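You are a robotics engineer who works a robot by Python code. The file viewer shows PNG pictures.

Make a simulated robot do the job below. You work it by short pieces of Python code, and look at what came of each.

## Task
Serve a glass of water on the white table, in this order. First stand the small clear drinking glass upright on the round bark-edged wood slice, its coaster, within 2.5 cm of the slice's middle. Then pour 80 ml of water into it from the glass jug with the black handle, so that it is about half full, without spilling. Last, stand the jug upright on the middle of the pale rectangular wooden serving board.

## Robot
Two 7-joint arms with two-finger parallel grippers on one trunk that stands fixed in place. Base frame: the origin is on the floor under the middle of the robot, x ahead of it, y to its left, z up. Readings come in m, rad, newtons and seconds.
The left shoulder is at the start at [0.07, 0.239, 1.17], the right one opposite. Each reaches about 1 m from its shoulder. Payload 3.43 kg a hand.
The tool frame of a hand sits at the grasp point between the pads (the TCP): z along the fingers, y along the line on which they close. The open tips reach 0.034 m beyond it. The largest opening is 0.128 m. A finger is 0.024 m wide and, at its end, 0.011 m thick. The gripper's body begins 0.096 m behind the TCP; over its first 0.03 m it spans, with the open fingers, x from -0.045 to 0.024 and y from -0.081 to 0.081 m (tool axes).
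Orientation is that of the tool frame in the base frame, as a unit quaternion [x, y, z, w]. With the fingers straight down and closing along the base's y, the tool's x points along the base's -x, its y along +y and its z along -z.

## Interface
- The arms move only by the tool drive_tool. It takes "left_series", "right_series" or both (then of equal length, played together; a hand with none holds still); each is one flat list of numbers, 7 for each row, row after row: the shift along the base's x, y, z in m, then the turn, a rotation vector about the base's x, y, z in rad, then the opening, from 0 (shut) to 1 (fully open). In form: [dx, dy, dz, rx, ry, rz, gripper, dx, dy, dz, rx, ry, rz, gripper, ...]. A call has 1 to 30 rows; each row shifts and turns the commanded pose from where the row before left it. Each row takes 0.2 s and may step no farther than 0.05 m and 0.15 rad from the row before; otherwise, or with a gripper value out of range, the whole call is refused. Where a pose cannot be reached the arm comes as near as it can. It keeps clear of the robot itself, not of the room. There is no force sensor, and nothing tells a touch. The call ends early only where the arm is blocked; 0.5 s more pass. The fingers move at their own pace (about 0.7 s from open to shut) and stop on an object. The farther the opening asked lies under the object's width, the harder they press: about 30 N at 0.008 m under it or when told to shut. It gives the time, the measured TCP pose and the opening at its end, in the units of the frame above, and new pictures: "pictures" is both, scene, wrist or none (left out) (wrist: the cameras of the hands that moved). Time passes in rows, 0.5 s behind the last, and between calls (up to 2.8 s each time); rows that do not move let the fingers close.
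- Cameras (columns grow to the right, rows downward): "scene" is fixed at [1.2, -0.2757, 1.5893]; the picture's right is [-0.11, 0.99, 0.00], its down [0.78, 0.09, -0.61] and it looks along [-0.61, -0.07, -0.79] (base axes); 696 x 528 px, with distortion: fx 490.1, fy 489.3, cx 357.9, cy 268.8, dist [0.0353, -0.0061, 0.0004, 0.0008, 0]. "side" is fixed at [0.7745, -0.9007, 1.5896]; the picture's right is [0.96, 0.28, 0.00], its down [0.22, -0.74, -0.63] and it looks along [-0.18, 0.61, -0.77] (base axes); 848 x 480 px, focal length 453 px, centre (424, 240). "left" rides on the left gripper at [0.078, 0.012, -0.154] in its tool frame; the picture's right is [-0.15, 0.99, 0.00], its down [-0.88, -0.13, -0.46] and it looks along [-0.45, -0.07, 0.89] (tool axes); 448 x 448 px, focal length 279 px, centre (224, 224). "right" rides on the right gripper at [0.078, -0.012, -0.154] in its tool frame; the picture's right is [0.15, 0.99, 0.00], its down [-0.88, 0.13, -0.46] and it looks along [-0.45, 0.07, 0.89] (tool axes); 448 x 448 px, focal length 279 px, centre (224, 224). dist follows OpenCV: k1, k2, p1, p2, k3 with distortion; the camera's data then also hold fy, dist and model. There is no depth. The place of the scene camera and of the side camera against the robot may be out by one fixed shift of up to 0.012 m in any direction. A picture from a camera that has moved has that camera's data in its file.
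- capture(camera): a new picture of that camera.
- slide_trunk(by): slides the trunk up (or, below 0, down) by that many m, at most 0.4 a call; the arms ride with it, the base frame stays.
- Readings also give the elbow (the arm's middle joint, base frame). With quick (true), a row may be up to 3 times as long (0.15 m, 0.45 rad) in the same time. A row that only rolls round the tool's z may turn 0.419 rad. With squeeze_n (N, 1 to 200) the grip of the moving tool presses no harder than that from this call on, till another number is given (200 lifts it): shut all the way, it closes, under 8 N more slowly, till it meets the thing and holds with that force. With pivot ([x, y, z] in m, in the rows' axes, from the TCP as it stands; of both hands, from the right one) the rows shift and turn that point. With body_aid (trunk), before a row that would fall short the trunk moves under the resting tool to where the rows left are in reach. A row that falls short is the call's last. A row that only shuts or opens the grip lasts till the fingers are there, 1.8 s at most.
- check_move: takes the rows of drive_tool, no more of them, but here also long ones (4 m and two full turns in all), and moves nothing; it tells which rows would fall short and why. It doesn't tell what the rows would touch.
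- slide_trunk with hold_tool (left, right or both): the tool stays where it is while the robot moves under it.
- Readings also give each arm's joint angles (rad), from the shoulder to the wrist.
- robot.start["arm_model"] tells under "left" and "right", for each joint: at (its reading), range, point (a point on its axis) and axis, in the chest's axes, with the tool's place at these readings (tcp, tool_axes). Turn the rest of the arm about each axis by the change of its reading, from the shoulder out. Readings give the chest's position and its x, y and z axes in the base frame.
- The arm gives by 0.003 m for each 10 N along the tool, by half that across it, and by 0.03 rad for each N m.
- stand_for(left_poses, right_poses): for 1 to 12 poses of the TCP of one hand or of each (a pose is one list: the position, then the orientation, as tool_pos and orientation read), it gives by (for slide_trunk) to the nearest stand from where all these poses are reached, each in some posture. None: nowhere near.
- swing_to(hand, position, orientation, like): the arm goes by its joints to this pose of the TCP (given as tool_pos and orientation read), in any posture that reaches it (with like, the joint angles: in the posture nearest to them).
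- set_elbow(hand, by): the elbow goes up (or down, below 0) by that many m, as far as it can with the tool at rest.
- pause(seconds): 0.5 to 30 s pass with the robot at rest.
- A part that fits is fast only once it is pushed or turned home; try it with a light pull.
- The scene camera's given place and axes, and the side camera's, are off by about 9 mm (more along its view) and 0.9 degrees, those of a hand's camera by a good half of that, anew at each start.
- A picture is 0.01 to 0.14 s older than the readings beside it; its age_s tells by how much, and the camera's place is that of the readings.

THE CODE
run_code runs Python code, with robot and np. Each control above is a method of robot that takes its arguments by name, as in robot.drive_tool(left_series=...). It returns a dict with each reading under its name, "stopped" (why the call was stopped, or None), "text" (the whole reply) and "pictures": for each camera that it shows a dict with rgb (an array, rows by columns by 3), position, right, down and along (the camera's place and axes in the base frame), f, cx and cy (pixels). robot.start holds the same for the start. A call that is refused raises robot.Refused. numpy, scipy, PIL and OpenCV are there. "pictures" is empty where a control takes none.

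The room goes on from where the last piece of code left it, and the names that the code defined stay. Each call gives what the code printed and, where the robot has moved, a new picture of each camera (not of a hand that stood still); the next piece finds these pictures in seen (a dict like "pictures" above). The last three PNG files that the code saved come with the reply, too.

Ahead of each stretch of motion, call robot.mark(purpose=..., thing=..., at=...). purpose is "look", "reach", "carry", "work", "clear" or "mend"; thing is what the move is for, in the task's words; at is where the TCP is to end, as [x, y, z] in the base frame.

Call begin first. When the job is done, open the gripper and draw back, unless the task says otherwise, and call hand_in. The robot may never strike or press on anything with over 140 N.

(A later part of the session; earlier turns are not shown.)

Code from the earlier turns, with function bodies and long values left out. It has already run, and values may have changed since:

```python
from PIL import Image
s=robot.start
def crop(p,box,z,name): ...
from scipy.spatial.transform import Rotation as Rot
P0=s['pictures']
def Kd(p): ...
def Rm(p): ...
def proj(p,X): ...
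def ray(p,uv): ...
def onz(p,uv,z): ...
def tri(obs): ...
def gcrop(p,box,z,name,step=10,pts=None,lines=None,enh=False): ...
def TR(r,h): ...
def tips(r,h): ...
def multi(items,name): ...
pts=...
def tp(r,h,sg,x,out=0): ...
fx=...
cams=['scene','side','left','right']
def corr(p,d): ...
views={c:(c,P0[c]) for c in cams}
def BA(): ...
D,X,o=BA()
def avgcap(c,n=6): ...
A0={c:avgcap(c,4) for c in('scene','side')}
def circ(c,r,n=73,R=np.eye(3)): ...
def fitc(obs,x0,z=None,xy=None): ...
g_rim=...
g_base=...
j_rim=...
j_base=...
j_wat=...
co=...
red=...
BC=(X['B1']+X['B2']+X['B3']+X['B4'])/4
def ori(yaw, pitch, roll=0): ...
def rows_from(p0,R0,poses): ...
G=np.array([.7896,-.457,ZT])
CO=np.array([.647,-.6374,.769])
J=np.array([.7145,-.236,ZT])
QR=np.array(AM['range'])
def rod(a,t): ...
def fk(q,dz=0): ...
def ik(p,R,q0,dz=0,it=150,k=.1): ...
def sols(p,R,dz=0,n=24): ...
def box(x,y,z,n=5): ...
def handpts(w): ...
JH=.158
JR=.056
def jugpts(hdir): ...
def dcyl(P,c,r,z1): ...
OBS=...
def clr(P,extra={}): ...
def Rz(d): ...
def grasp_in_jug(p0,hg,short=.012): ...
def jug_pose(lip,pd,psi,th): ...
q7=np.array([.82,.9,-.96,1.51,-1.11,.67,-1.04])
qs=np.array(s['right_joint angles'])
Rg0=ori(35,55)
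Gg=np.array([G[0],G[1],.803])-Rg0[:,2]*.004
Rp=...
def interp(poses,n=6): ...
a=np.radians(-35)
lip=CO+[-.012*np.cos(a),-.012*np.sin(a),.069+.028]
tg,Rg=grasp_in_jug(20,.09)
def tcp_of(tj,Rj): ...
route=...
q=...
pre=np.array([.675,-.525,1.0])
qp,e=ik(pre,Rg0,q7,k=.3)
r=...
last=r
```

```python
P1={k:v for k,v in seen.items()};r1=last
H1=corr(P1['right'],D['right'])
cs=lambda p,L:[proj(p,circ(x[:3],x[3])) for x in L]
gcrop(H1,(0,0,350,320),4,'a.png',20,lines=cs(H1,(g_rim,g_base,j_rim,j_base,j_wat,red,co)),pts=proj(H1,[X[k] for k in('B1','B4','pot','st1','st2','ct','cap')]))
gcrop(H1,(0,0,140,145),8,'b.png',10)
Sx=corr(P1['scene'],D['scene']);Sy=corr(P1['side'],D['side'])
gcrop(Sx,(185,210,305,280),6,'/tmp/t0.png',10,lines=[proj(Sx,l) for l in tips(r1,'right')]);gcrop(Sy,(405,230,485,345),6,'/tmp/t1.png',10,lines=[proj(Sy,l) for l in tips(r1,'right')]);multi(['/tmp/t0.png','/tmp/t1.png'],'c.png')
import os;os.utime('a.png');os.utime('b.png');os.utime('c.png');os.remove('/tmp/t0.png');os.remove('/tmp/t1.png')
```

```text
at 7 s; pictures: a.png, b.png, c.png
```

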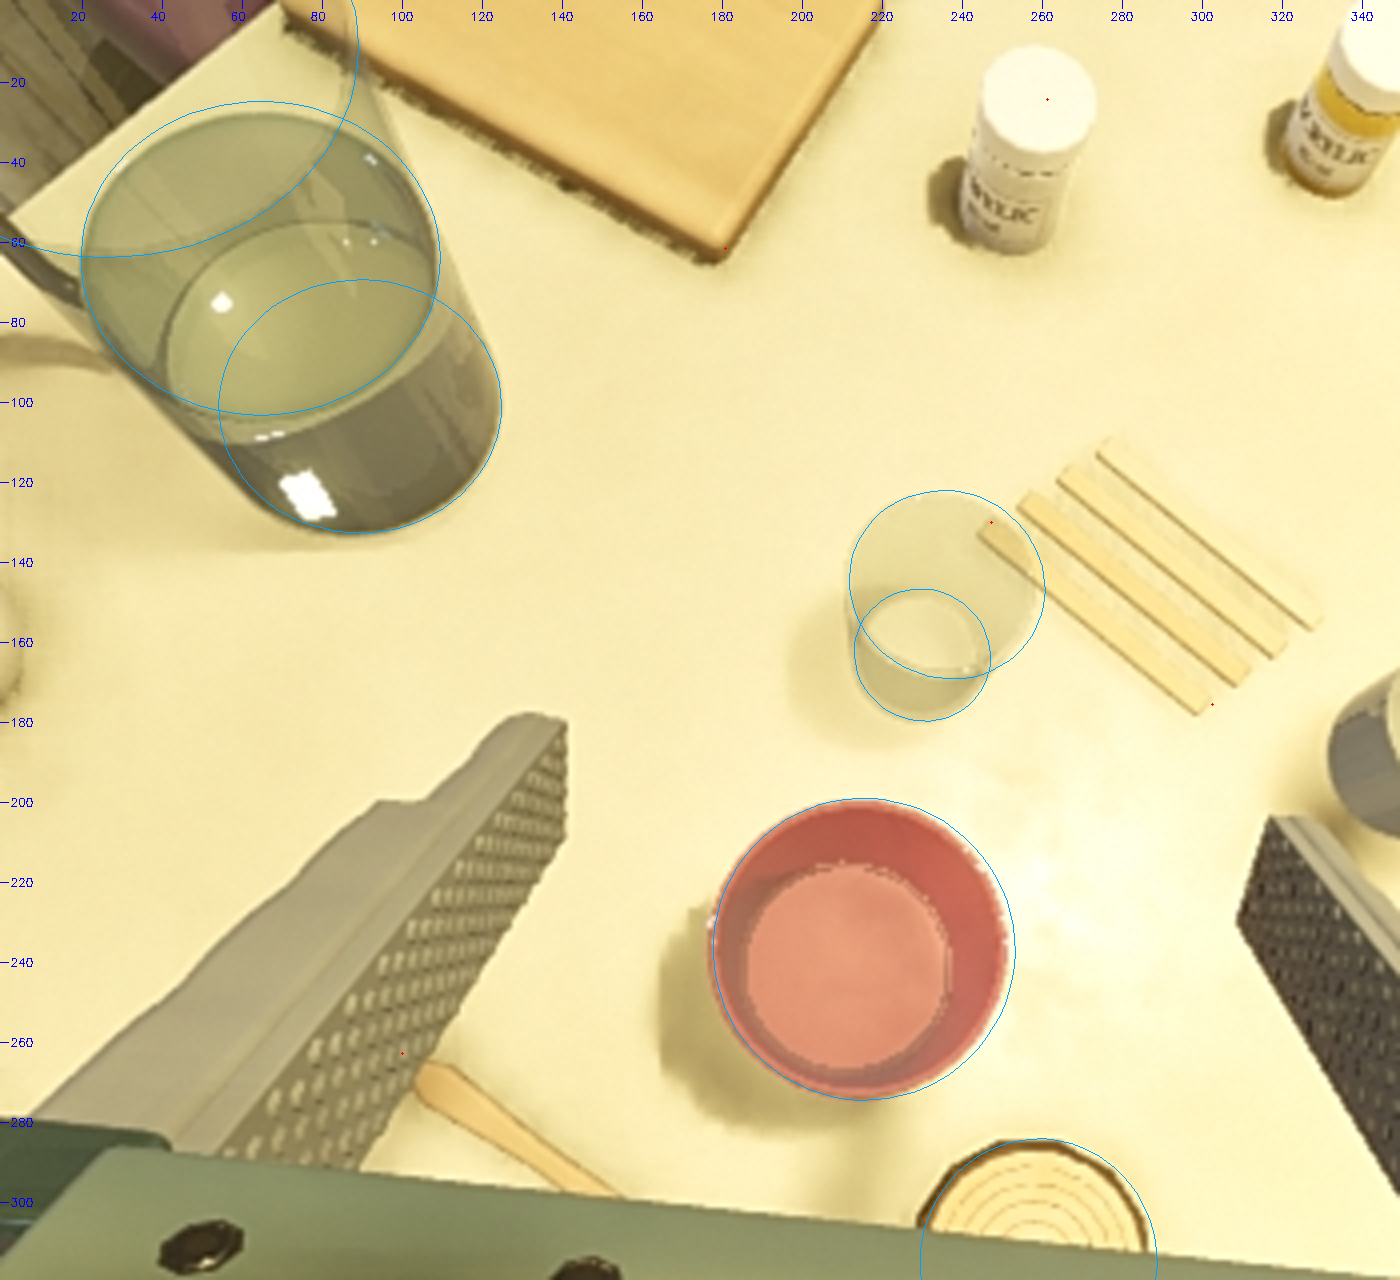

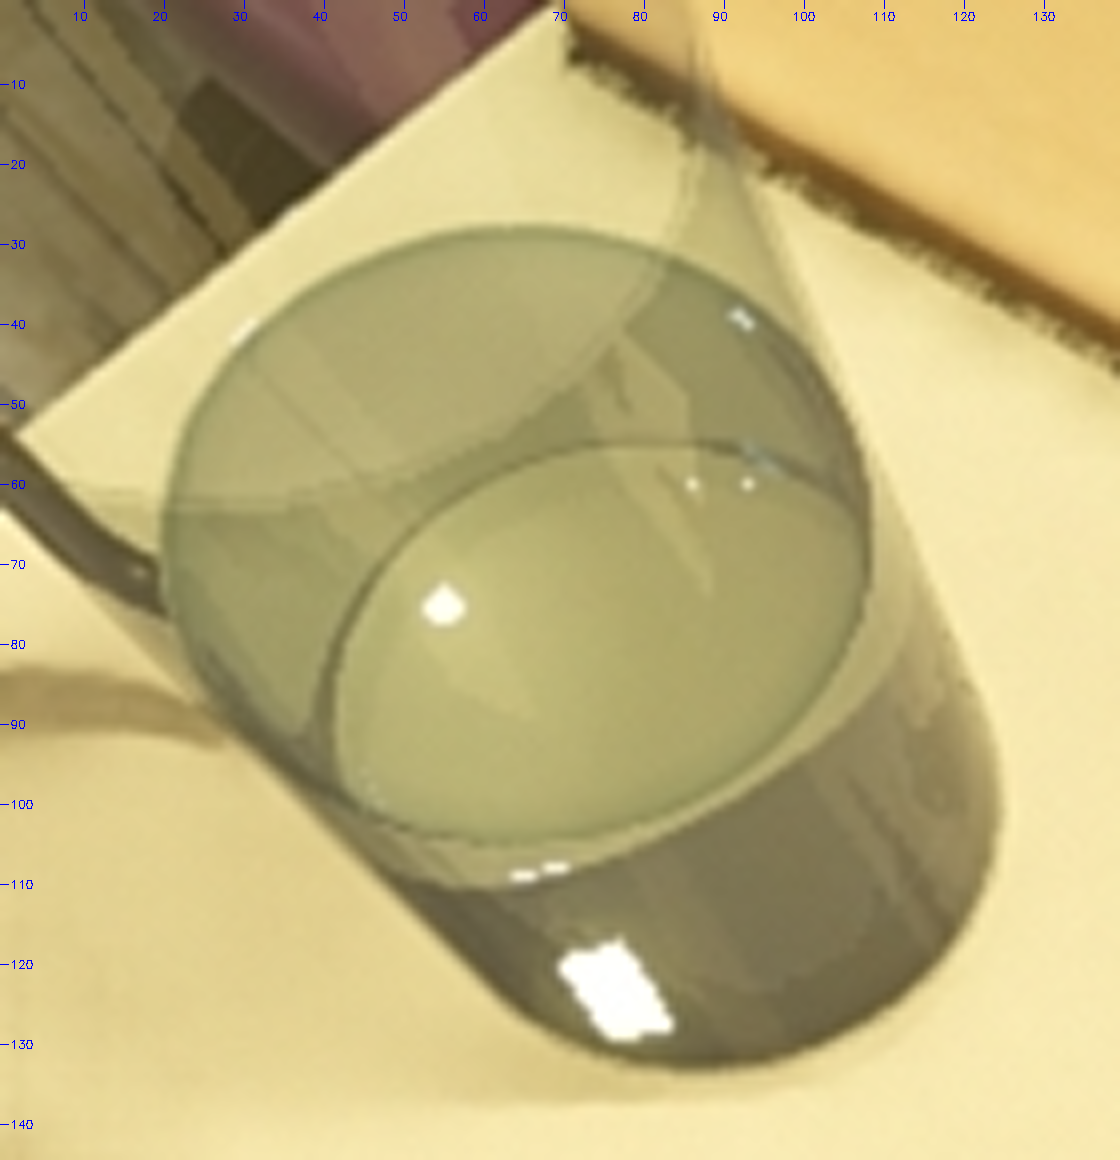

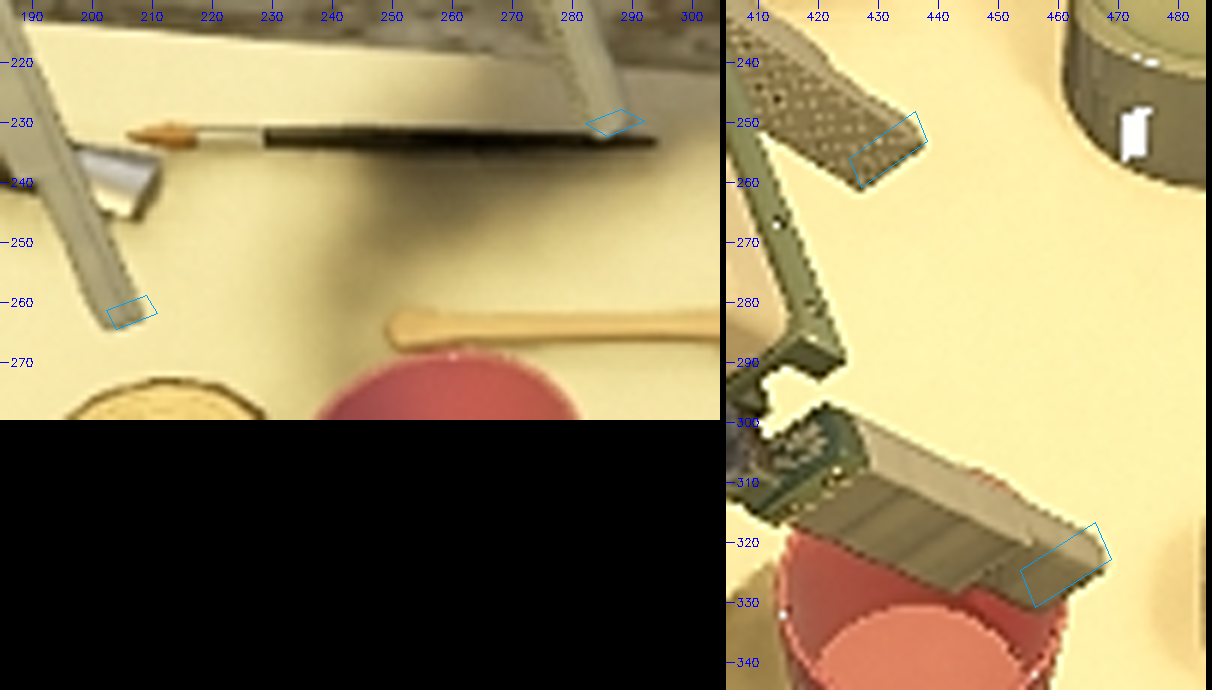

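```python
views['h1']=('right',P1['right'])
for k,uv in dict(B1=(180.3,60.5),pot=(259.3,24),st1=(245.5,130.7),st2=(300.5,176),red=(213.7,237)).items(): pts[k]['h1']=uv
fx+=[('side',tp(r1,'right',-1,-.011),(427,261)),('side',tp(r1,'right',-1,.011),(437.5,253.7)),('side',tp(r1,'right',1,-.011,.01),(456.5,331)),('side',tp(r1,'right',1,.011,.01),(467.5,324)),('scene',tp(r1,'right',1,.011,.01),(202.7,264.3)),('scene',tp(r1,'right',1,.011),(208.7,262.5))]
D,X,o=BA();print(D);ZT=o.x[24]
C0={c:corr(P0[c],D[c]) for c in cams};S,Sd,Lf=C0['scene'],C0['side'],C0['left'];H1=corr(P1['right'],D['right'])
for k in('B1','pot','st1','st2','red'):print(k,X[k],(proj(H1,X[k])[0]-pts[k]['h1']).round(1))
g_rim=fitc([(S,[(260.5,346),(263,338.5),(270,332),(281,328.6),(291,331.8),(296.5,339),(278,362),(285,360.7),(270,360.8)]),(Sd,[(483.6,317),(486,310.5),(492,305.3),(499,303.6),(508,305.8),(514,311),(517.6,319),(502,334.2),(493,332)])],[.77,-.46,.83,.03])
g_base=fitc([(S,[(283,377.2),(276,375.6),(272,371.5),(291,375),(296,370)]),(Sd,[(497.5,347.6),(490,345.6),(485,340.5),(505,345.5),(509,341)])],[.77,-.46,.76,.03],z=ZT)
jr_obs=lambda:[(S,[(378.8,288),(382,279),(390,270),(400,265.2),(410,264),(420,265),(448.3,295),(416,320.8),(405,319.5),(395,315.3),(428,319.2)]),(Sd,[(488,177.3),(498,178.7),(480,178.7),(470,184),(463.5,195),(516.5,202),(492,218),(480,216),(471,210.5),(503,216.2)]),(Lf,[(146,255.7),(135,254.7)]),(H1,[(25,63.7),(45,61),(60,55),(75,43.5),(84,29),(87.5,12)])]
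j_rim=fitc(jr_obs(),[.7,-.2,.9,.055])
jw_obs=lambda:[(S,[(407,291.8),(395,294.3),(385,301.3),(420,294),(432,302.5),(439,315),(411,342),(398,339.5),(425,339.3)]),(Sd,[(486,203.8),(475,206),(466,212.5),(498,206),(507,213),(511,223),(488,240),(475,237.5),(500,238)]),(H1,[(65,27.3),(45,31),(30,41),(19.6,66),(85,32),(100,44),(108.7,66),(100,88),(85,99.5),(63,105.2)])]
j_wat=fitc(jw_obs(),[.7,-.2,.82,.055])
print(X['coaster'],(X['B1']+X['B2']+X['B3']+X['B4'])/4)
gcrop(H1,(195,105,275,195),10,'a.png',10,lines=cs(H1,(g_rim,g_base)),enh=2)
```

```text
rms 0.5722528610499248 max 2.5428869827377643 table 0.75904988596384
{'scene': array([ 0.0032, -0.0031,  0.0171,  0.0002, -0.0017, -0.004 ]), 'side': array([0.0006, 0.0031, 0.0009, 0.004 , 0.0086, 0.0055]), 'left': array([-0.0006,  0.0001,  0.0054,  0.0004, -0.001 ,  0.0013]), 'right': array([-0.0097, -0.0023, -0.0028, -0.0014, -0.0168, -0.0028])}
B1 [ 0.8555 -0.2913  0.7705] [-0.6  0.2]
pot [ 0.9596 -0.3561  0.8132] [0.2 0.1]
st1 [ 0.8468 -0.4392  0.7607] [ 0.  -0.3]
st2 [ 0.8516 -0.5519  0.7606] [ 0.2 -0.2]
red [ 0.6795 -0.5161  0.8394] [ 0.3 -0.2]
[ 0.7882 -0.4558  0.8279  0.0322] rms mm 0.41
[ 0.7885 -0.4552  0.759   0.0264] rms mm 0.32
[ 0.7125 -0.2353  0.9168  0.0572] rms mm 0.99
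[ 0.7128 -0.236   0.8403  0.0525] rms mm 1.33
[ 0.6466 -0.6356  0.7692] [ 0.8996 -0.1785  0.772 ]
at 7 s; pictures: a.png
```

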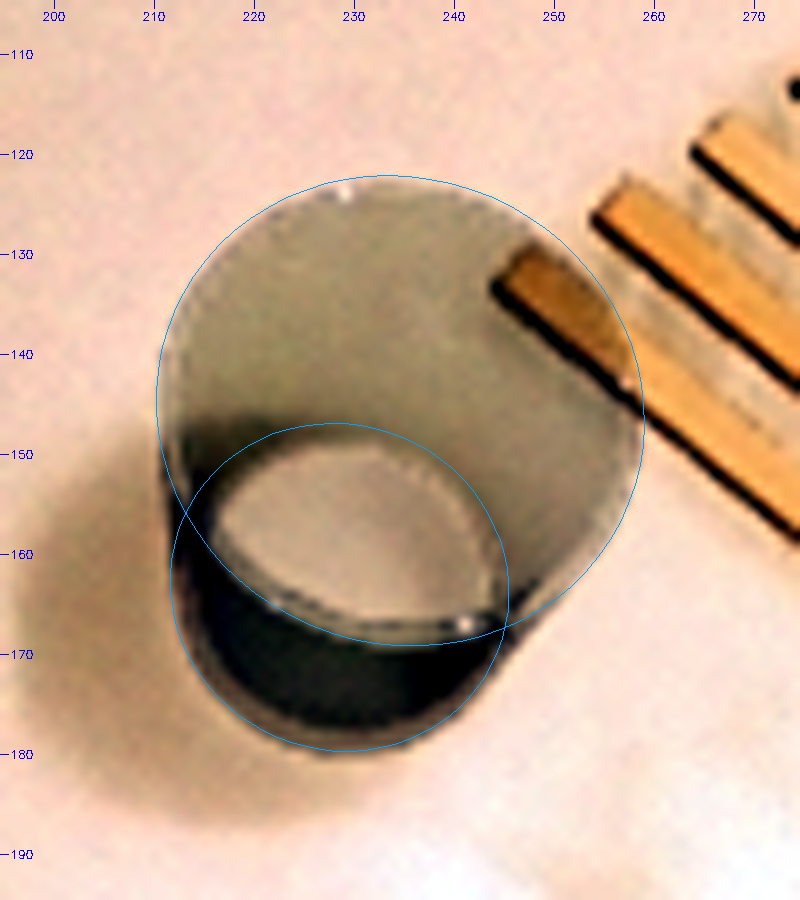

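```python
from scipy.interpolate import CubicSpline,PchipInterpolator
from scipy.spatial.transform import RotationSpline
G=np.array([.7883,-.4556,ZT]);CO=np.array([.6466,-.6358,.769]);J=np.array([.7127,-.2356,ZT]);BC=np.array([.8996,-.1785,.771])
OBS['red']=([.6797,-.516],.045,.841)
def path(start,wps,n,ease=(1,1),blend=.04):
    # polyline through waypoints with rounded corners, eased in time; returns n poses (p,R,g)
    W=[start]+wps;dense=[];ds=.002
    for (a,Ra,ga),(b,Rb,gb) in zip(W[:-1],W[1:]):
        rv=Rot.from_matrix(Rb@Ra.T).as_rotvec();L=max(np.linalg.norm(np.array(b)-a),.25*np.linalg.norm(rv),1e-3);m=max(2,int(L/ds))
        for u in np.linspace(0,1,m+1)[(1 if dense else 0):]:
            q=(Rot.from_rotvec(rv*u)*Rot.from_matrix(Ra)).as_quat()
            if dense and q@dense[-1][3:7]<0:q=-q
            dense.append(np.r_[np.array(a)+(np.array(b)-a)*u,q,ga+(gb-ga)*u])
    A=np.array(dense);k=int(blend/ds);N=len(A)
    B=np.array([A[i-min(k,i,N-1-i):i+min(k,i,N-1-i)+1].mean(0) for i in range(N)])
    tt=np.linspace(0,1,1001);v=np.ones(1001);f=.35
    if ease[0]:v*=np.sin(np.clip(tt/f,0,1)*np.pi/2)**ease[0]
    if ease[1]:v*=np.sin(np.clip((1-tt)/f,0,1)*np.pi/2)**ease[1]
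    sN=np.cumsum(v);sN=(sN-sN[0])/(sN[-1]-sN[0]);out=[]
    for u in np.interp(np.arange(1,n+1)/n,tt,sN):
        x=np.array([np.interp(u*(N-1),np.arange(N),B[:,j]) for j in range(8)])
        out.append((x[:3],Rot.from_quat(x[3:7]).as_matrix(),float(np.clip(x[7],0,1))))
    return out
def lim(rows):
    a=np.array(rows).reshape(-1,7);return np.linalg.norm(a[:,:3],axis=1).max().round(4),np.linalg.norm(a[:,3:6],axis=1).max().round(3)
def show(r):
    t,R=TR(r,'right');print('t',r['time_s'],'stopped',r['stopped'],'tcp',t,'cmd-meas',(cmd[0]-t).round(4),np.degrees(Rot.from_matrix(cmd[1]@R.T).as_rotvec()).round(2),'w',r['right_width'],'q',r['right_joint angles'])
def run(poses,**kw):
    global cmd,last
    rows=rows_from(cmd[0],cmd[1],poses)
    r=robot.drive_tool(right_series=rows,**kw);cmd=poses[-1];last=r;show(r)
    if r['stopped']:print(r['text'])
    return r
def minclr(poses,f,extra={},skip=()):
    best={}
    for p,R,g in poses:
        for k,v in clr(f(g)@R.T+p,extra).items():
            if k not in skip:best[k]=min(best.get(k,9),round(float(v),3))
    return dict(sorted(best.items(),key=lambda kv:kv[1])[:4])
t,R=TR(last,'right');cmd=(t,R,1.)
Gg=np.array([G[0],G[1],.803])-Rg0[:,2]*.004
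ps=path(cmd,[(Gg,Rg0,.76)],9)
print(lim(rows_from(t,R,ps)),minclr(ps,lambda g:handpts(.128*g)))
r=run(ps)
```

```text
(np.float64(0.0347), np.float64(0.001)) {'table': 0.006, 'red': 0.018, 'bottle': 0.074, 'pot': 0.149}
t 9.3 stopped None tcp [ 0.7865 -0.4601  0.8046] cmd-meas [-0.0001  0.0032  0.0017] [ 0.18  0.1  -0.1 ] w 0.0978 q [1.14, 0.902, -1.246, 1.091, -1.475, 0.892, -0.588]
at 9 s; pictures: scene, right, side
```

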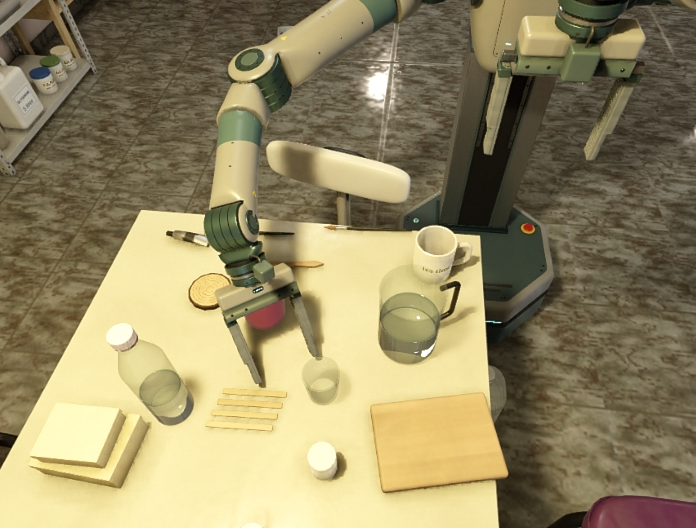

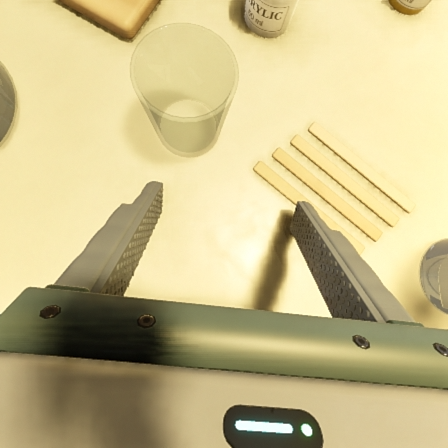

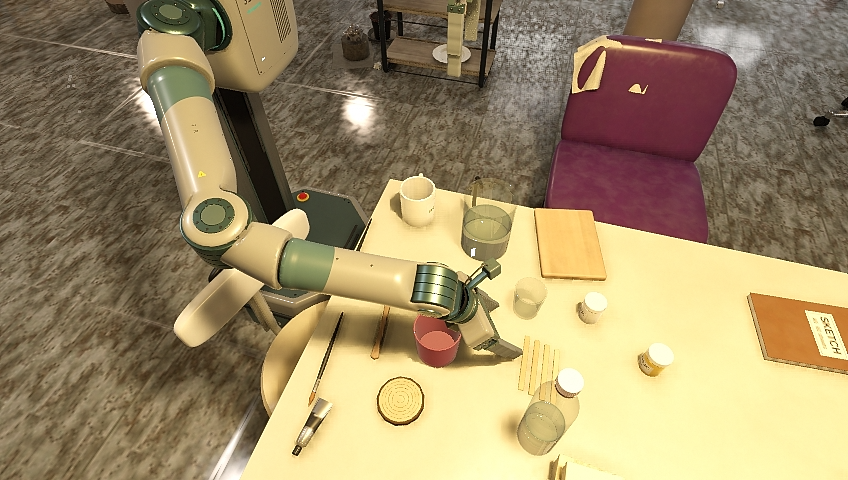

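```python
P2=dict(seen);r2=last
A2={c:avgcap(c,3) for c in('scene','side','right')}
gcrop(A2['right'],(115,10,255,170),7,'a.png',10,enh=1)
def two(specs,name):
    ims=[]
    for sp in specs:
        p,b,z,kw=sp;gcrop(p,b,z,'/tmp/t.bmp',10,**kw);ims.append('/tmp/t%d.bmp'%len(ims));os.replace('/tmp/t.bmp',ims[-1])
    multi(ims,name)
two([(A2['scene'],(290,345,350,412),10,dict(enh=3)),(A2['side'],(502,268,558,328),10,dict(enh=1))],'b.png')
d1=np.abs(A2['scene']['rgb'].astype(int)-A0['scene']['rgb']).max(2);d2=np.abs(A2['side']['rgb'].astype(int)-A0['side']['rgb']).max(2)
Image.fromarray(np.clip(np.hstack([d1[48:],d2])*4,0,255).astype(np.uint8)).save('c.png')
print(np.abs(A2['right']['rgb'].astype(int)-P2['right']['rgb']).max(2)[10:170,115:255].max())
```

```text
11
at 9 s; pictures: a.png, b.png, c.png
```

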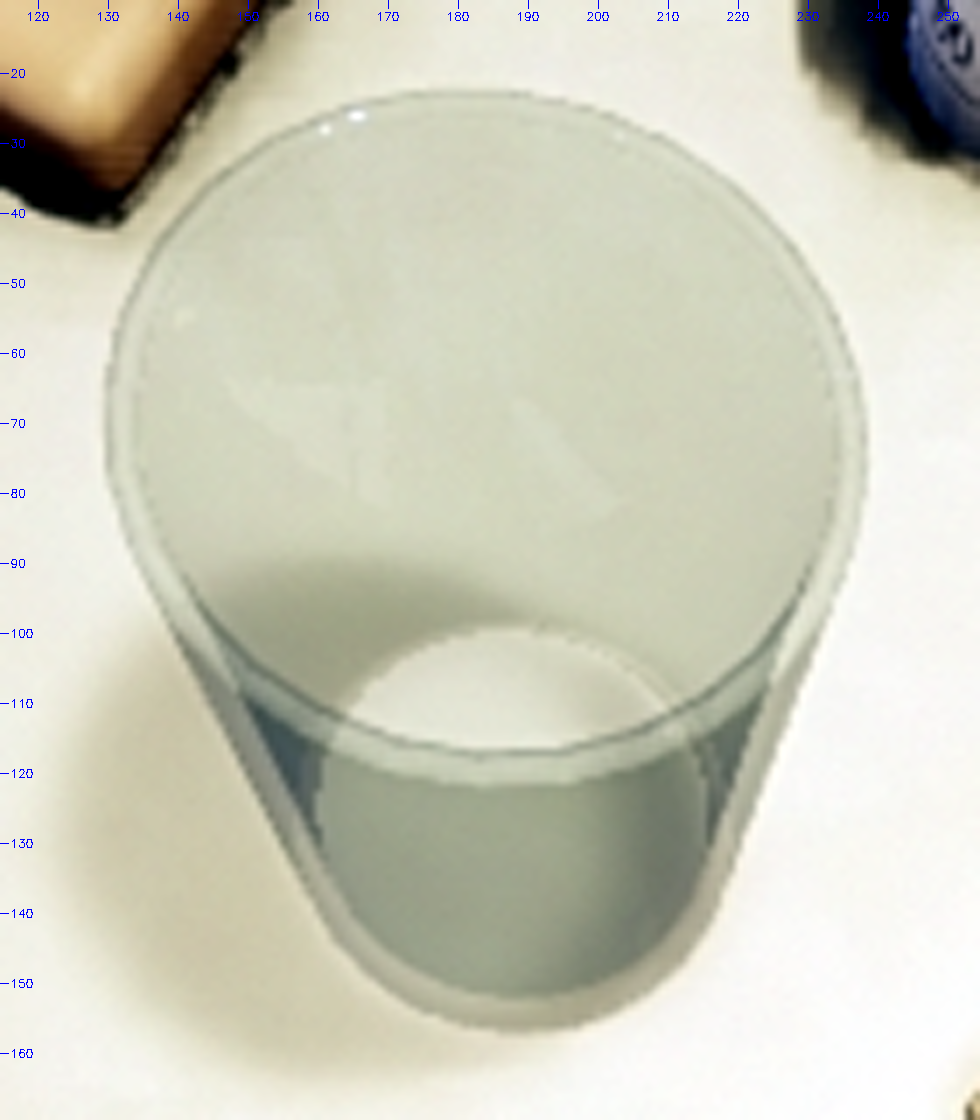

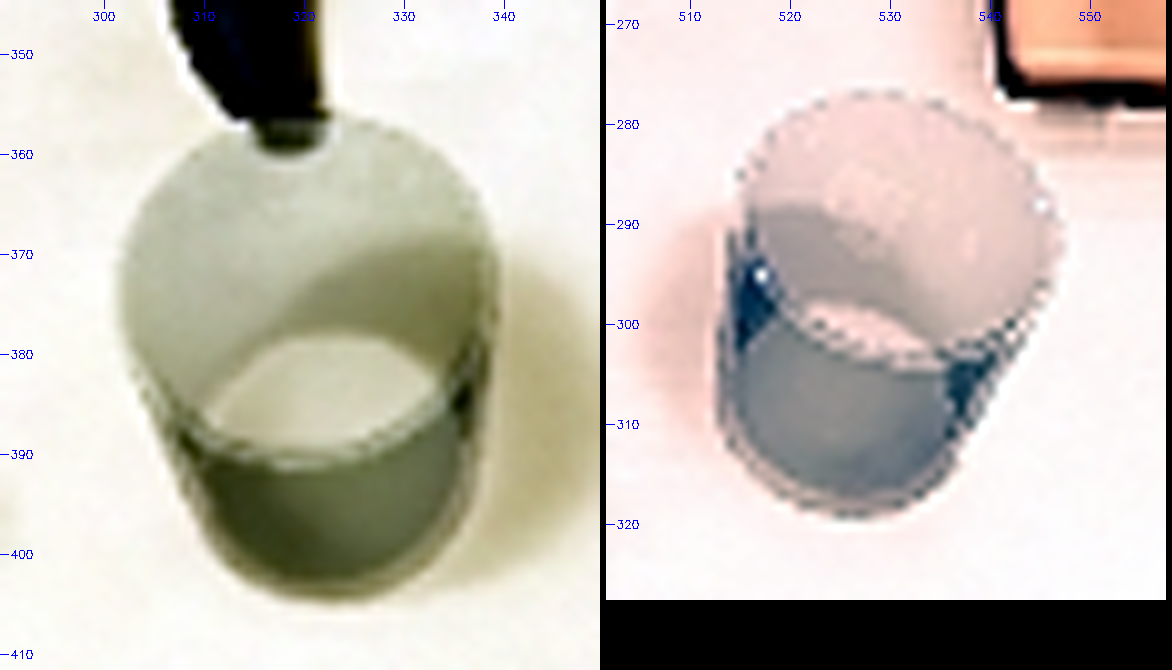

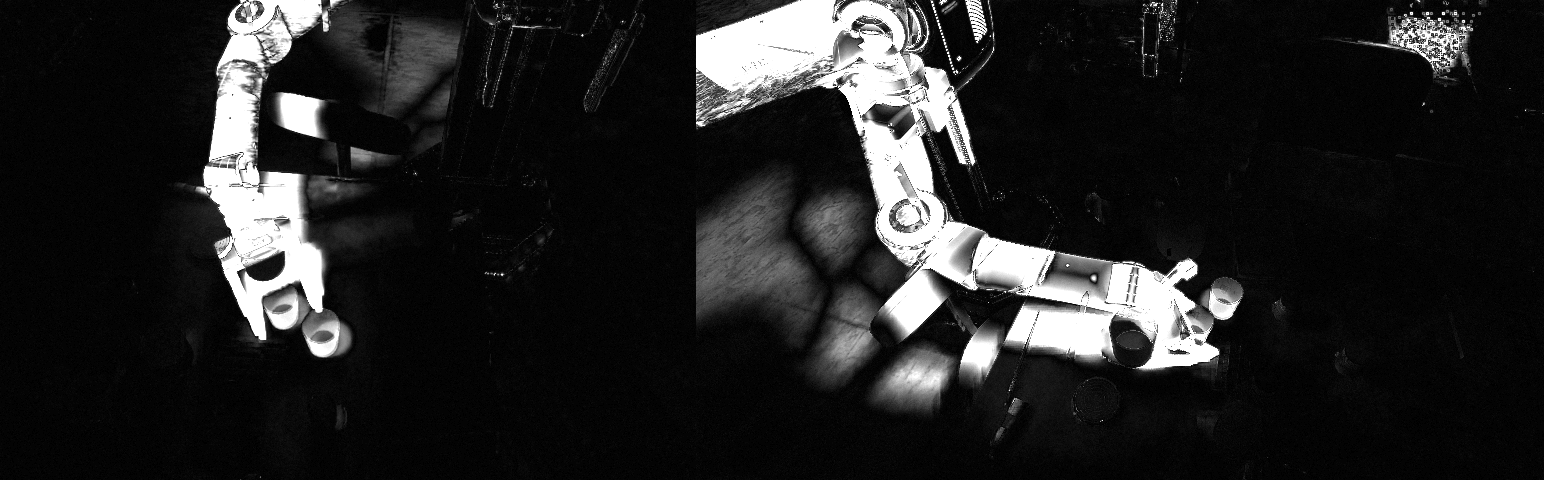

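```python
H2=A2['right'];S2=A2['scene'];Sd2=A2['side']
ro_h=[(129.5,68),(133,49),(145,34),(162,25.3),(182,22.3),(205,26.5),(224,38.5),(235,55),(238.6,73),(186,122),(170,119.8),(205,118.8),(156,113),(219,111)]
ri_h=[(133.3,68),(186,117.6),(170,114.8),(205,114),(155,108),(145,98),(219,105.5),(229,93.5),(234.5,72),(182,25.8)]
bo_h=[(189,157),(177,154.8),(166,148),(202,154.3),(212,147)]
bi_h=[(188,98.7),(175,101.5),(165,110),(160,124),(162,136),(170,146.5),(189,152),(204,148),(213,138),(215.5,125),(211,110),(201,101.8)]
ro_s=[(301.2,373),(304,365),(310,359),(325,355.8),(334,360.5),(339.3,370),(320,391.9),(329,389.8),(312,390.3)]
ro_d=[(514,287),(519,279.7),(528,276.4),(538,278.8),(544.5,284),(547.5,291.5),(532,304.5),(523,302.5)]
a1=fitc([(S2,ro_s),(Sd2,ro_d)],[.83,-.38,.83,.03])
a2=fitc([(H2,ro_h)],[.83,-.38,.83,.03],z=.828)
a3=fitc([(H2,ro_h),(S2,ro_s),(Sd2,ro_d)],[.83,-.38,.83,.03])
ai=fitc([(H2,ri_h)],a3,z=a3[2])
bo=fitc([(H2,bo_h)],a3,z=ZT);bo=fitc([(H2,bo_h)],bo,xy=a3[:2])
bi=fitc([(H2,bi_h)],[.83,-.38,.765,.024],xy=a3[:2])
gcrop(H2,(0,0,448,300),3,'a.png',20,lines=cs(H2,(a3,ai,bo,bi,j_base))+[proj(H2,l) for l in tips(r2,'right')],pts=proj(H2,[X[k] for k in('B1','st1','st2')]))
print(r2['text'])
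```

```text
[ 0.833  -0.3764  0.8283  0.0326] rms mm 0.52
[ 0.8307 -0.3782  0.828   0.0314] rms mm 0.29
[ 0.8321 -0.3763  0.826   0.0324] rms mm 1.09
[ 0.8315 -0.377   0.826   0.0291] rms mm 0.18
[ 0.8306 -0.3784  0.759   0.0255] rms mm 0.02
[ 0.8321 -0.3763  0.7543  0.0262] rms mm 0.24
[ 0.8321 -0.3763  0.7576  0.0233] rms mm 0.55
time_s: 9.3
left_tool_pos: [0.6033, -0.0837, 1.1625]
left_orientation: [0.0, 1.0, 0.001, -0.001]
left_width: 0.1278
left_joint angles: [1.92, 0.035, -1.459, 1.253, -1.272, 1.791, -1.869]
left_elbow: [0.4712, 0.2252, 1.3222]
right_tool_pos: [0.7865, -0.4601, 0.8046]
right_orientation: [0.909, 0.288, 0.287, -0.089]
right_width: 0.0978
right_joint angles: [1.14, 0.902, -1.246, 1.091, -1.475, 0.892, -0.588]
right_elbow: [0.3367, -0.5572, 1.0563]
right joints allow a turn about the tool's z of: [3.665, -2.269]
trunk travel left (down, up): [-0.65, 0.29]
chest position: [0.0053, -0.0036, 1.1669]
chest axes: [[1.0, 0.0001, -0.0046], [0.0, 1.0, 0.002], [0.0046, -0.002, 1.0]]
at 9 s; pictures: a.png
```

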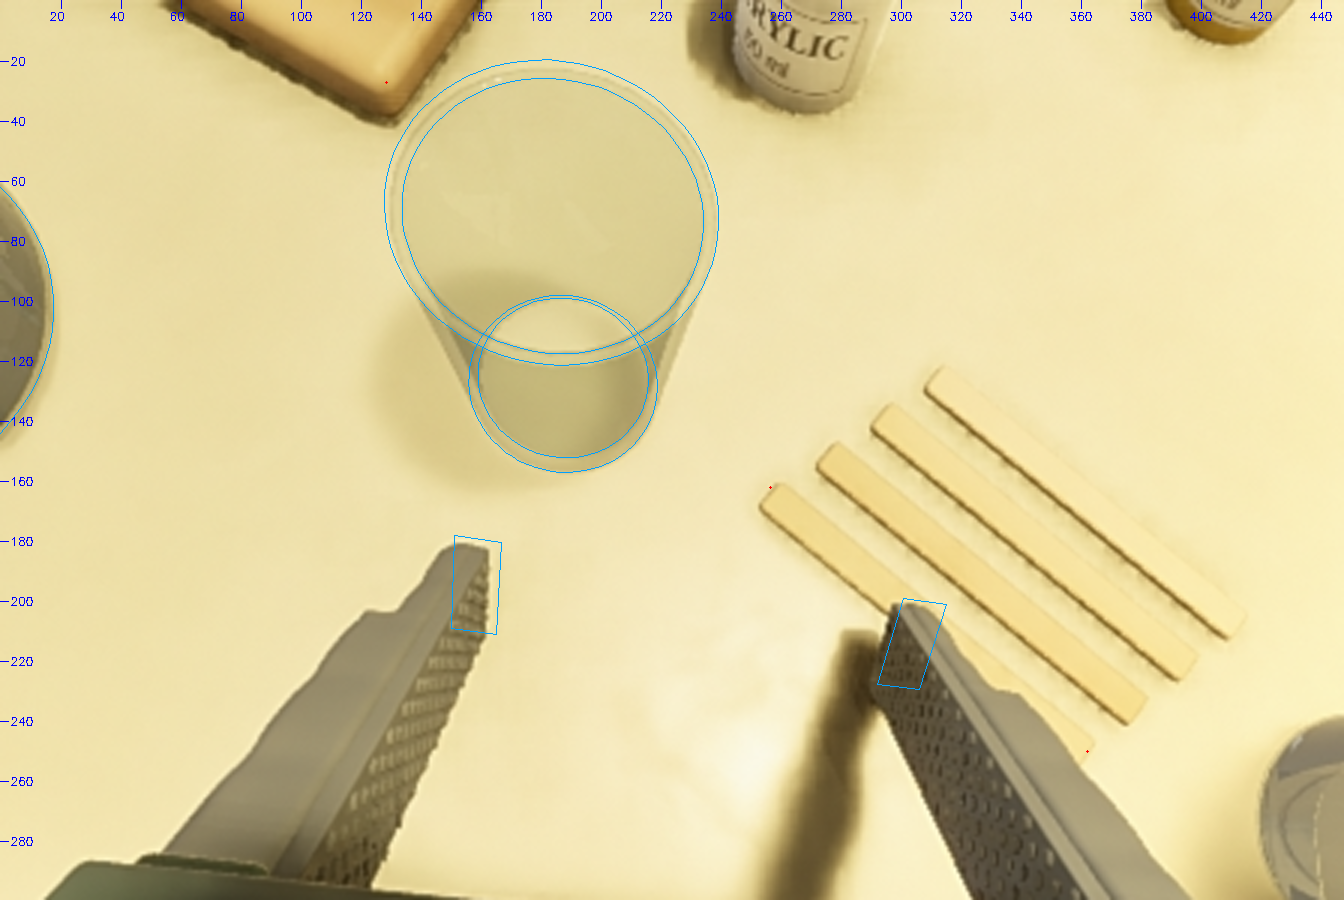

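```python
for r_,p_ in((s,P0['right']),(r1,P1['right']),(r2,P2['right'])):
    t,R=TR(r_,'right');print(R.T@(p_['position']-t),(R.T@p_['along']),(R.T@p_['right']))
G=np.array([.832,-.3768,ZT]);OBS['jug']=(J[:2],.058,.917)
Gg=np.array([G[0],G[1],.805])-Rg0[:,2]*.004
t,R=TR(last,'right');cmd=(t,R,.76)
h=np.array([np.cos(np.radians(35)),np.sin(np.radians(35)),0])
ps=path(cmd,[(Gg-h*.072+[0,0,.018],Rg0,.84),(Gg,Rg0,.84)],9,blend=.02)
print(lim(rows_from(t,R,ps)),minclr(ps,lambda g:handpts(.128*g),{'glass':(G[:2],.0325,.828)}))
print(robot.check_move(right_series=rows_from(t,R,ps))['text'])
robot.mark(purpose='mend',thing='small clear drinking glass, at its new place',at=[float(v) for v in Gg])
r=run(ps)
```

```text
[ 0.0787 -0.0092 -0.1544] [-0.4518  0.0682  0.8895] [ 0.1481  0.989  -0.0006]
[ 0.0773 -0.0101 -0.1543] [-0.4497  0.0678  0.8906] [ 0.1459  0.9894 -0.0016]
[ 0.0774 -0.0114 -0.1546] [-0.4522  0.0666  0.8895] [0.1461 0.9893 0.0003]
(np.float64(0.0182), np.float64(0.001)) {'table': 0.006, 'red': 0.018, 'glass': 0.021, 'jug': 0.04}
every row is in reach
t 11.6 stopped None tcp [ 0.83   -0.3769  0.8111] cmd-meas [ 0.0001 -0.0012 -0.0028] [-0.33 -0.1   0.12] w 0.1071 q [1.194, 0.752, -1.274, 1.04, -1.567, 0.888, -0.45]
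at 12 s; pictures: scene, right, side
```

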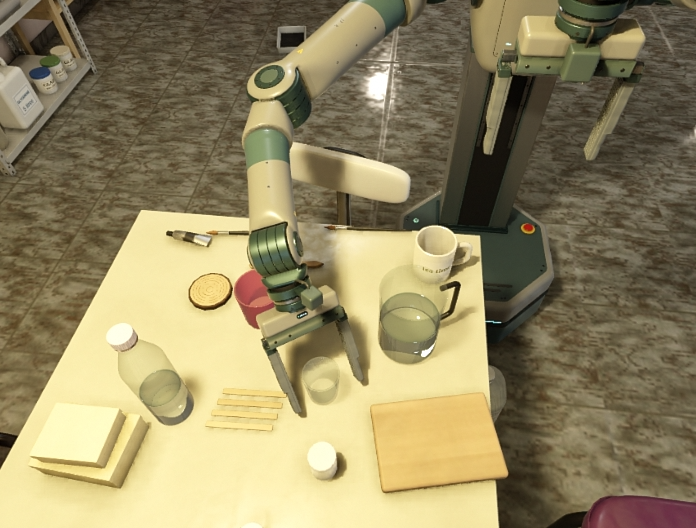

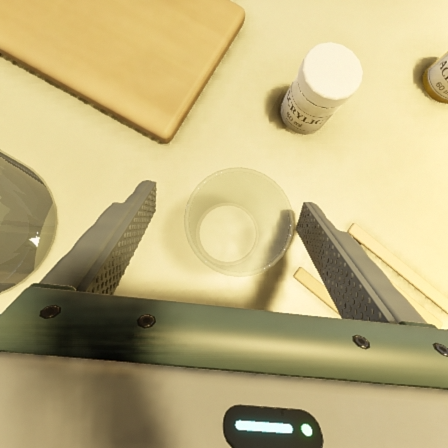

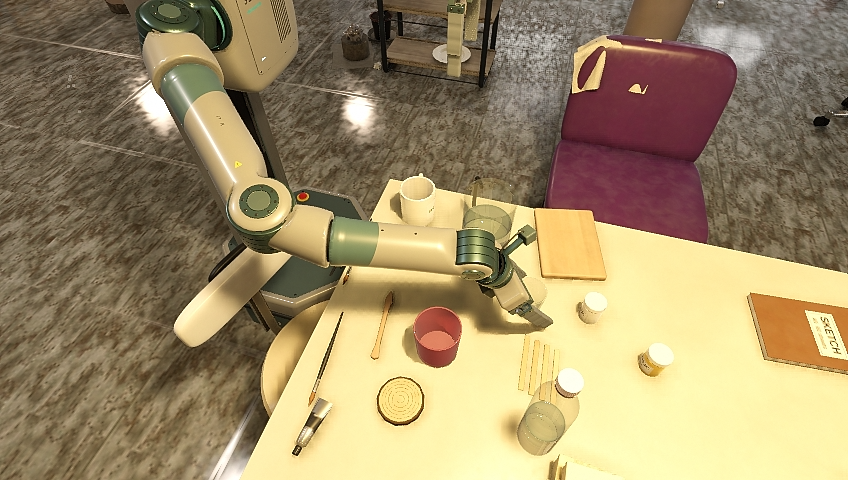

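```python
P3=dict(seen);r3=last;H3=corr(P3['right'],D['right'])
def tcp_from_cam(p):
    Rc=Rm(p);Rt=Rm(dict(right=[.1466,.9892,0],down=[-.8815,.1307,-.4537],along=[-.4488,.0665,.8911]))
    R=Rc.T@Rt;return p['position']-R@np.array([.078,-.012,-.154]),R
t,R=tcp_from_cam(P3['right']);print(t,TR(r3,'right')[0])
c=fitc([(H3,[(185,221),(240,167.5),(295.5,221),(240,275.5)])],[.83,-.377,.828,.032],z=.827)
print('rim centre in tool',R.T@(c[:3]-t))
gcrop(H3,(130,150,340,295),6,'a.png',10,lines=cs(H3,(c,))+[proj(H3,l) for l in tips(r3,'right')])
```

```text
[ 0.8299 -0.3785  0.8109] [ 0.83   -0.3769  0.8111]
[ 0.833  -0.3774  0.827   0.0317] rms mm 0.36
rim centre in tool [ 0.0119  0.0008 -0.0114]
at 12 s; pictures: a.png
```

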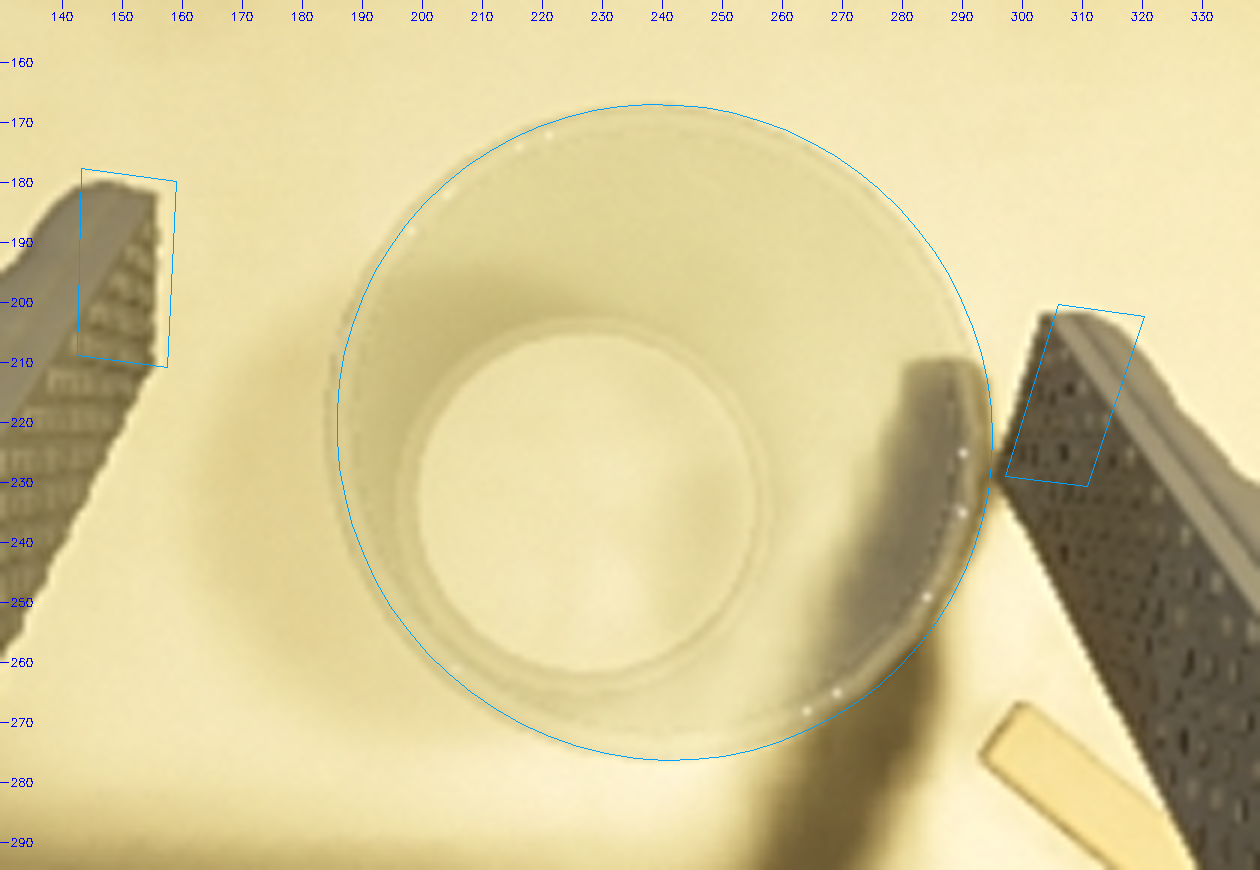

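```python
t,R=tcp_from_cam(P3['right']);cmd=(t,Rg0,.84)
pg=t+[.0005,.0003,-.004]
robot.mark(purpose='reach',thing='small clear drinking glass',at=[float(v) for v in pg])
r=run([(pg,Rg0,.62),(pg,Rg0,0.)],squeeze_n=15)
print(tcp_from_cam(r['pictures']['right'])[0] if 'right' in r['pictures'] else list(r['pictures']))
```

```text
t 13.8 stopped None tcp [ 0.8313 -0.3758  0.8055] cmd-meas [-0.0009 -0.0024  0.0014] [-0.16 -0.16  0.04] w 0.0619 q [1.189, 0.745, -1.274, 1.026, -1.564, 0.887, -0.461]
[]
at 14 s; pictures: scene, right, side
```

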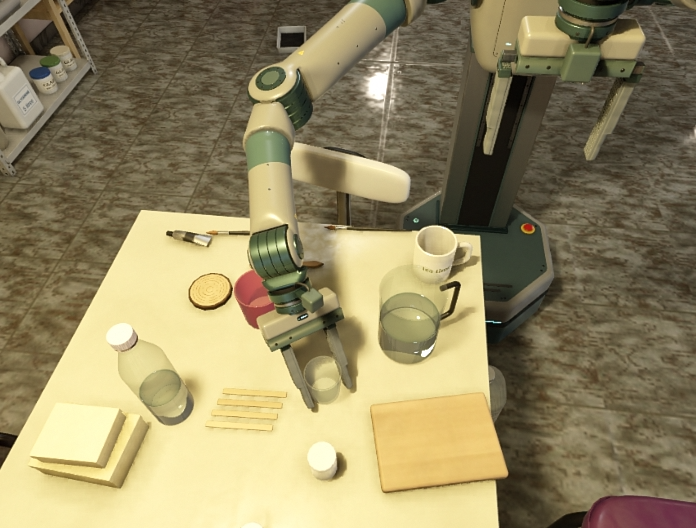

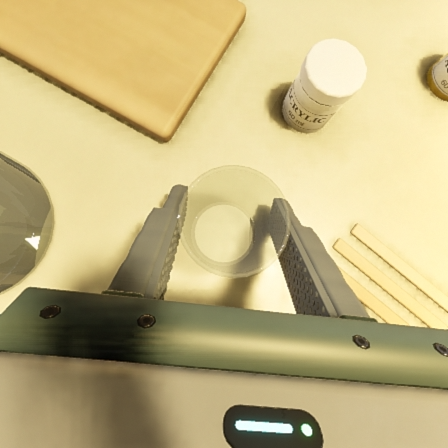

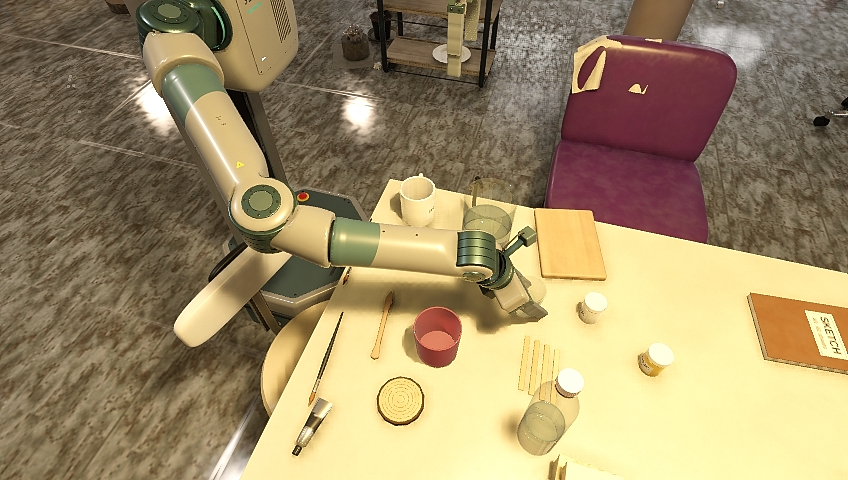

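```python
P4=dict(seen);r4=last
tg0=(tcp_from_cam(P4['right'])[0]+TR(r4,'right')[0]+cmd[0])/3;print(tg0)
off=tg0-np.array([.8325,-.3765,ZT]);print(off)
pc=CO+off
glass_pts=np.vstack([circ([0,0,z],.026+.09*z,25) for z in(0,.03,.069)])
gp_tool=(glass_pts-off)@Rg0
ps=path(cmd,[(cmd[0]+[-.01,-.015,.115],Rg0,0),(pc+[0,0,.105],Rg0,0),(pc+[0,0,.025],Rg0,0)],19,blend=.04)
print(lim(rows_from(cmd[0],cmd[1],ps)),minclr(ps[2:],lambda g:np.vstack([handpts(.062),gp_tool]),skip=('table',)))
print(robot.check_move(right_series=rows_from(cmd[0],cmd[1],ps))['text'])
robot.mark(purpose='carry',thing='small clear drinking glass, to the wood slice',at=[float(v) for v in pc])
r=run(ps)
```

```text
[ 0.8308 -0.3775  0.8065]
[-0.0017 -0.001   0.0475]
(np.float64(0.0349), np.float64(0.0)) {'red': 0.032, 'jug': 0.047, 'pot': 0.072, 'bottle': 0.083}
every row is in reach
t 18.0 stopped None tcp [ 0.6456 -0.6343  0.8406] cmd-meas [-0.0007 -0.0025  0.0009] [-0.4  -0.    0.23] w 0.0619 q [1.023, 1.281, -1.183, 1.19, -1.175, 0.955, -0.916]
at 18 s; pictures: scene, right, side
```

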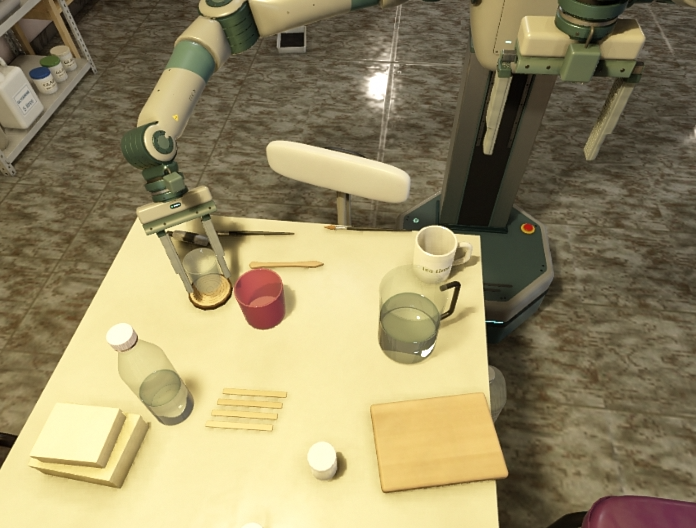

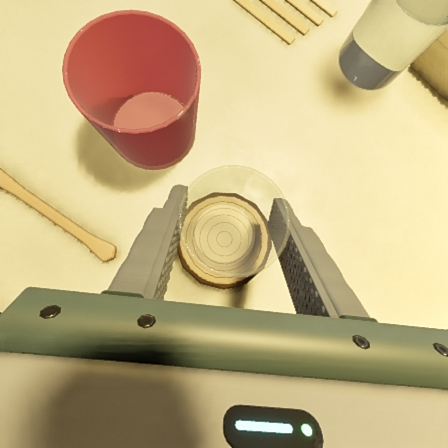

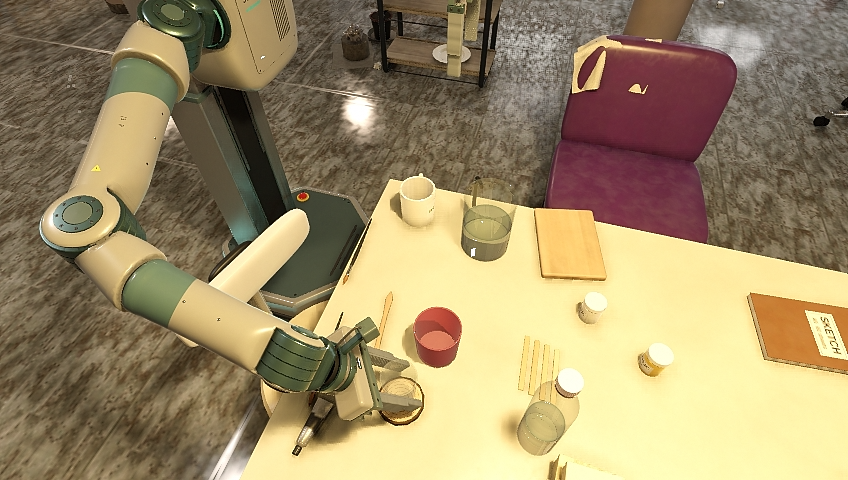

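```python
P5=dict(seen);r5=last;H5=corr(P5['right'],D['right']);S5=corr(P5['scene'],D['scene'])
t5,R5=tcp_from_cam(P5['right']);print(t5,TR(r5,'right')[0])
gb=t5-off;print('glass base',gb,'coaster centre by hand cam',onz(H5,[(224.5,239)],.769))
print(tri([(H5,(224.5,239)),(S,(209.3,289.3)),(Sd,(400.3,398.8))]))
L=[np.r_[gb,.026],np.r_[gb+[0,0,.069],.032],np.r_[CO,.043]]
two([(H5,(165,155,300,300),5,dict(lines=cs(H5,L))),(S5,(170,235,245,315),9,dict(lines=cs(S5,L)))],'a.png')
two([(P4['right'],(165,155,300,300),5,{}),(P5['right'],(165,155,300,300),5,{})],'b.png')
```

```text
[ 0.6449 -0.6353  0.8418] [ 0.6456 -0.6343  0.8406]
glass base [ 0.6465 -0.6343  0.7943] coaster centre by hand cam [[ 0.6447 -0.6357  0.769 ]]
(array([ 0.6459, -0.6359,  0.7687]), [array([ 1. , -0.8]), array([ 0.5, -0.1]), array([-0.4,  0.3])])
at 18 s; pictures: a.png, b.png
```

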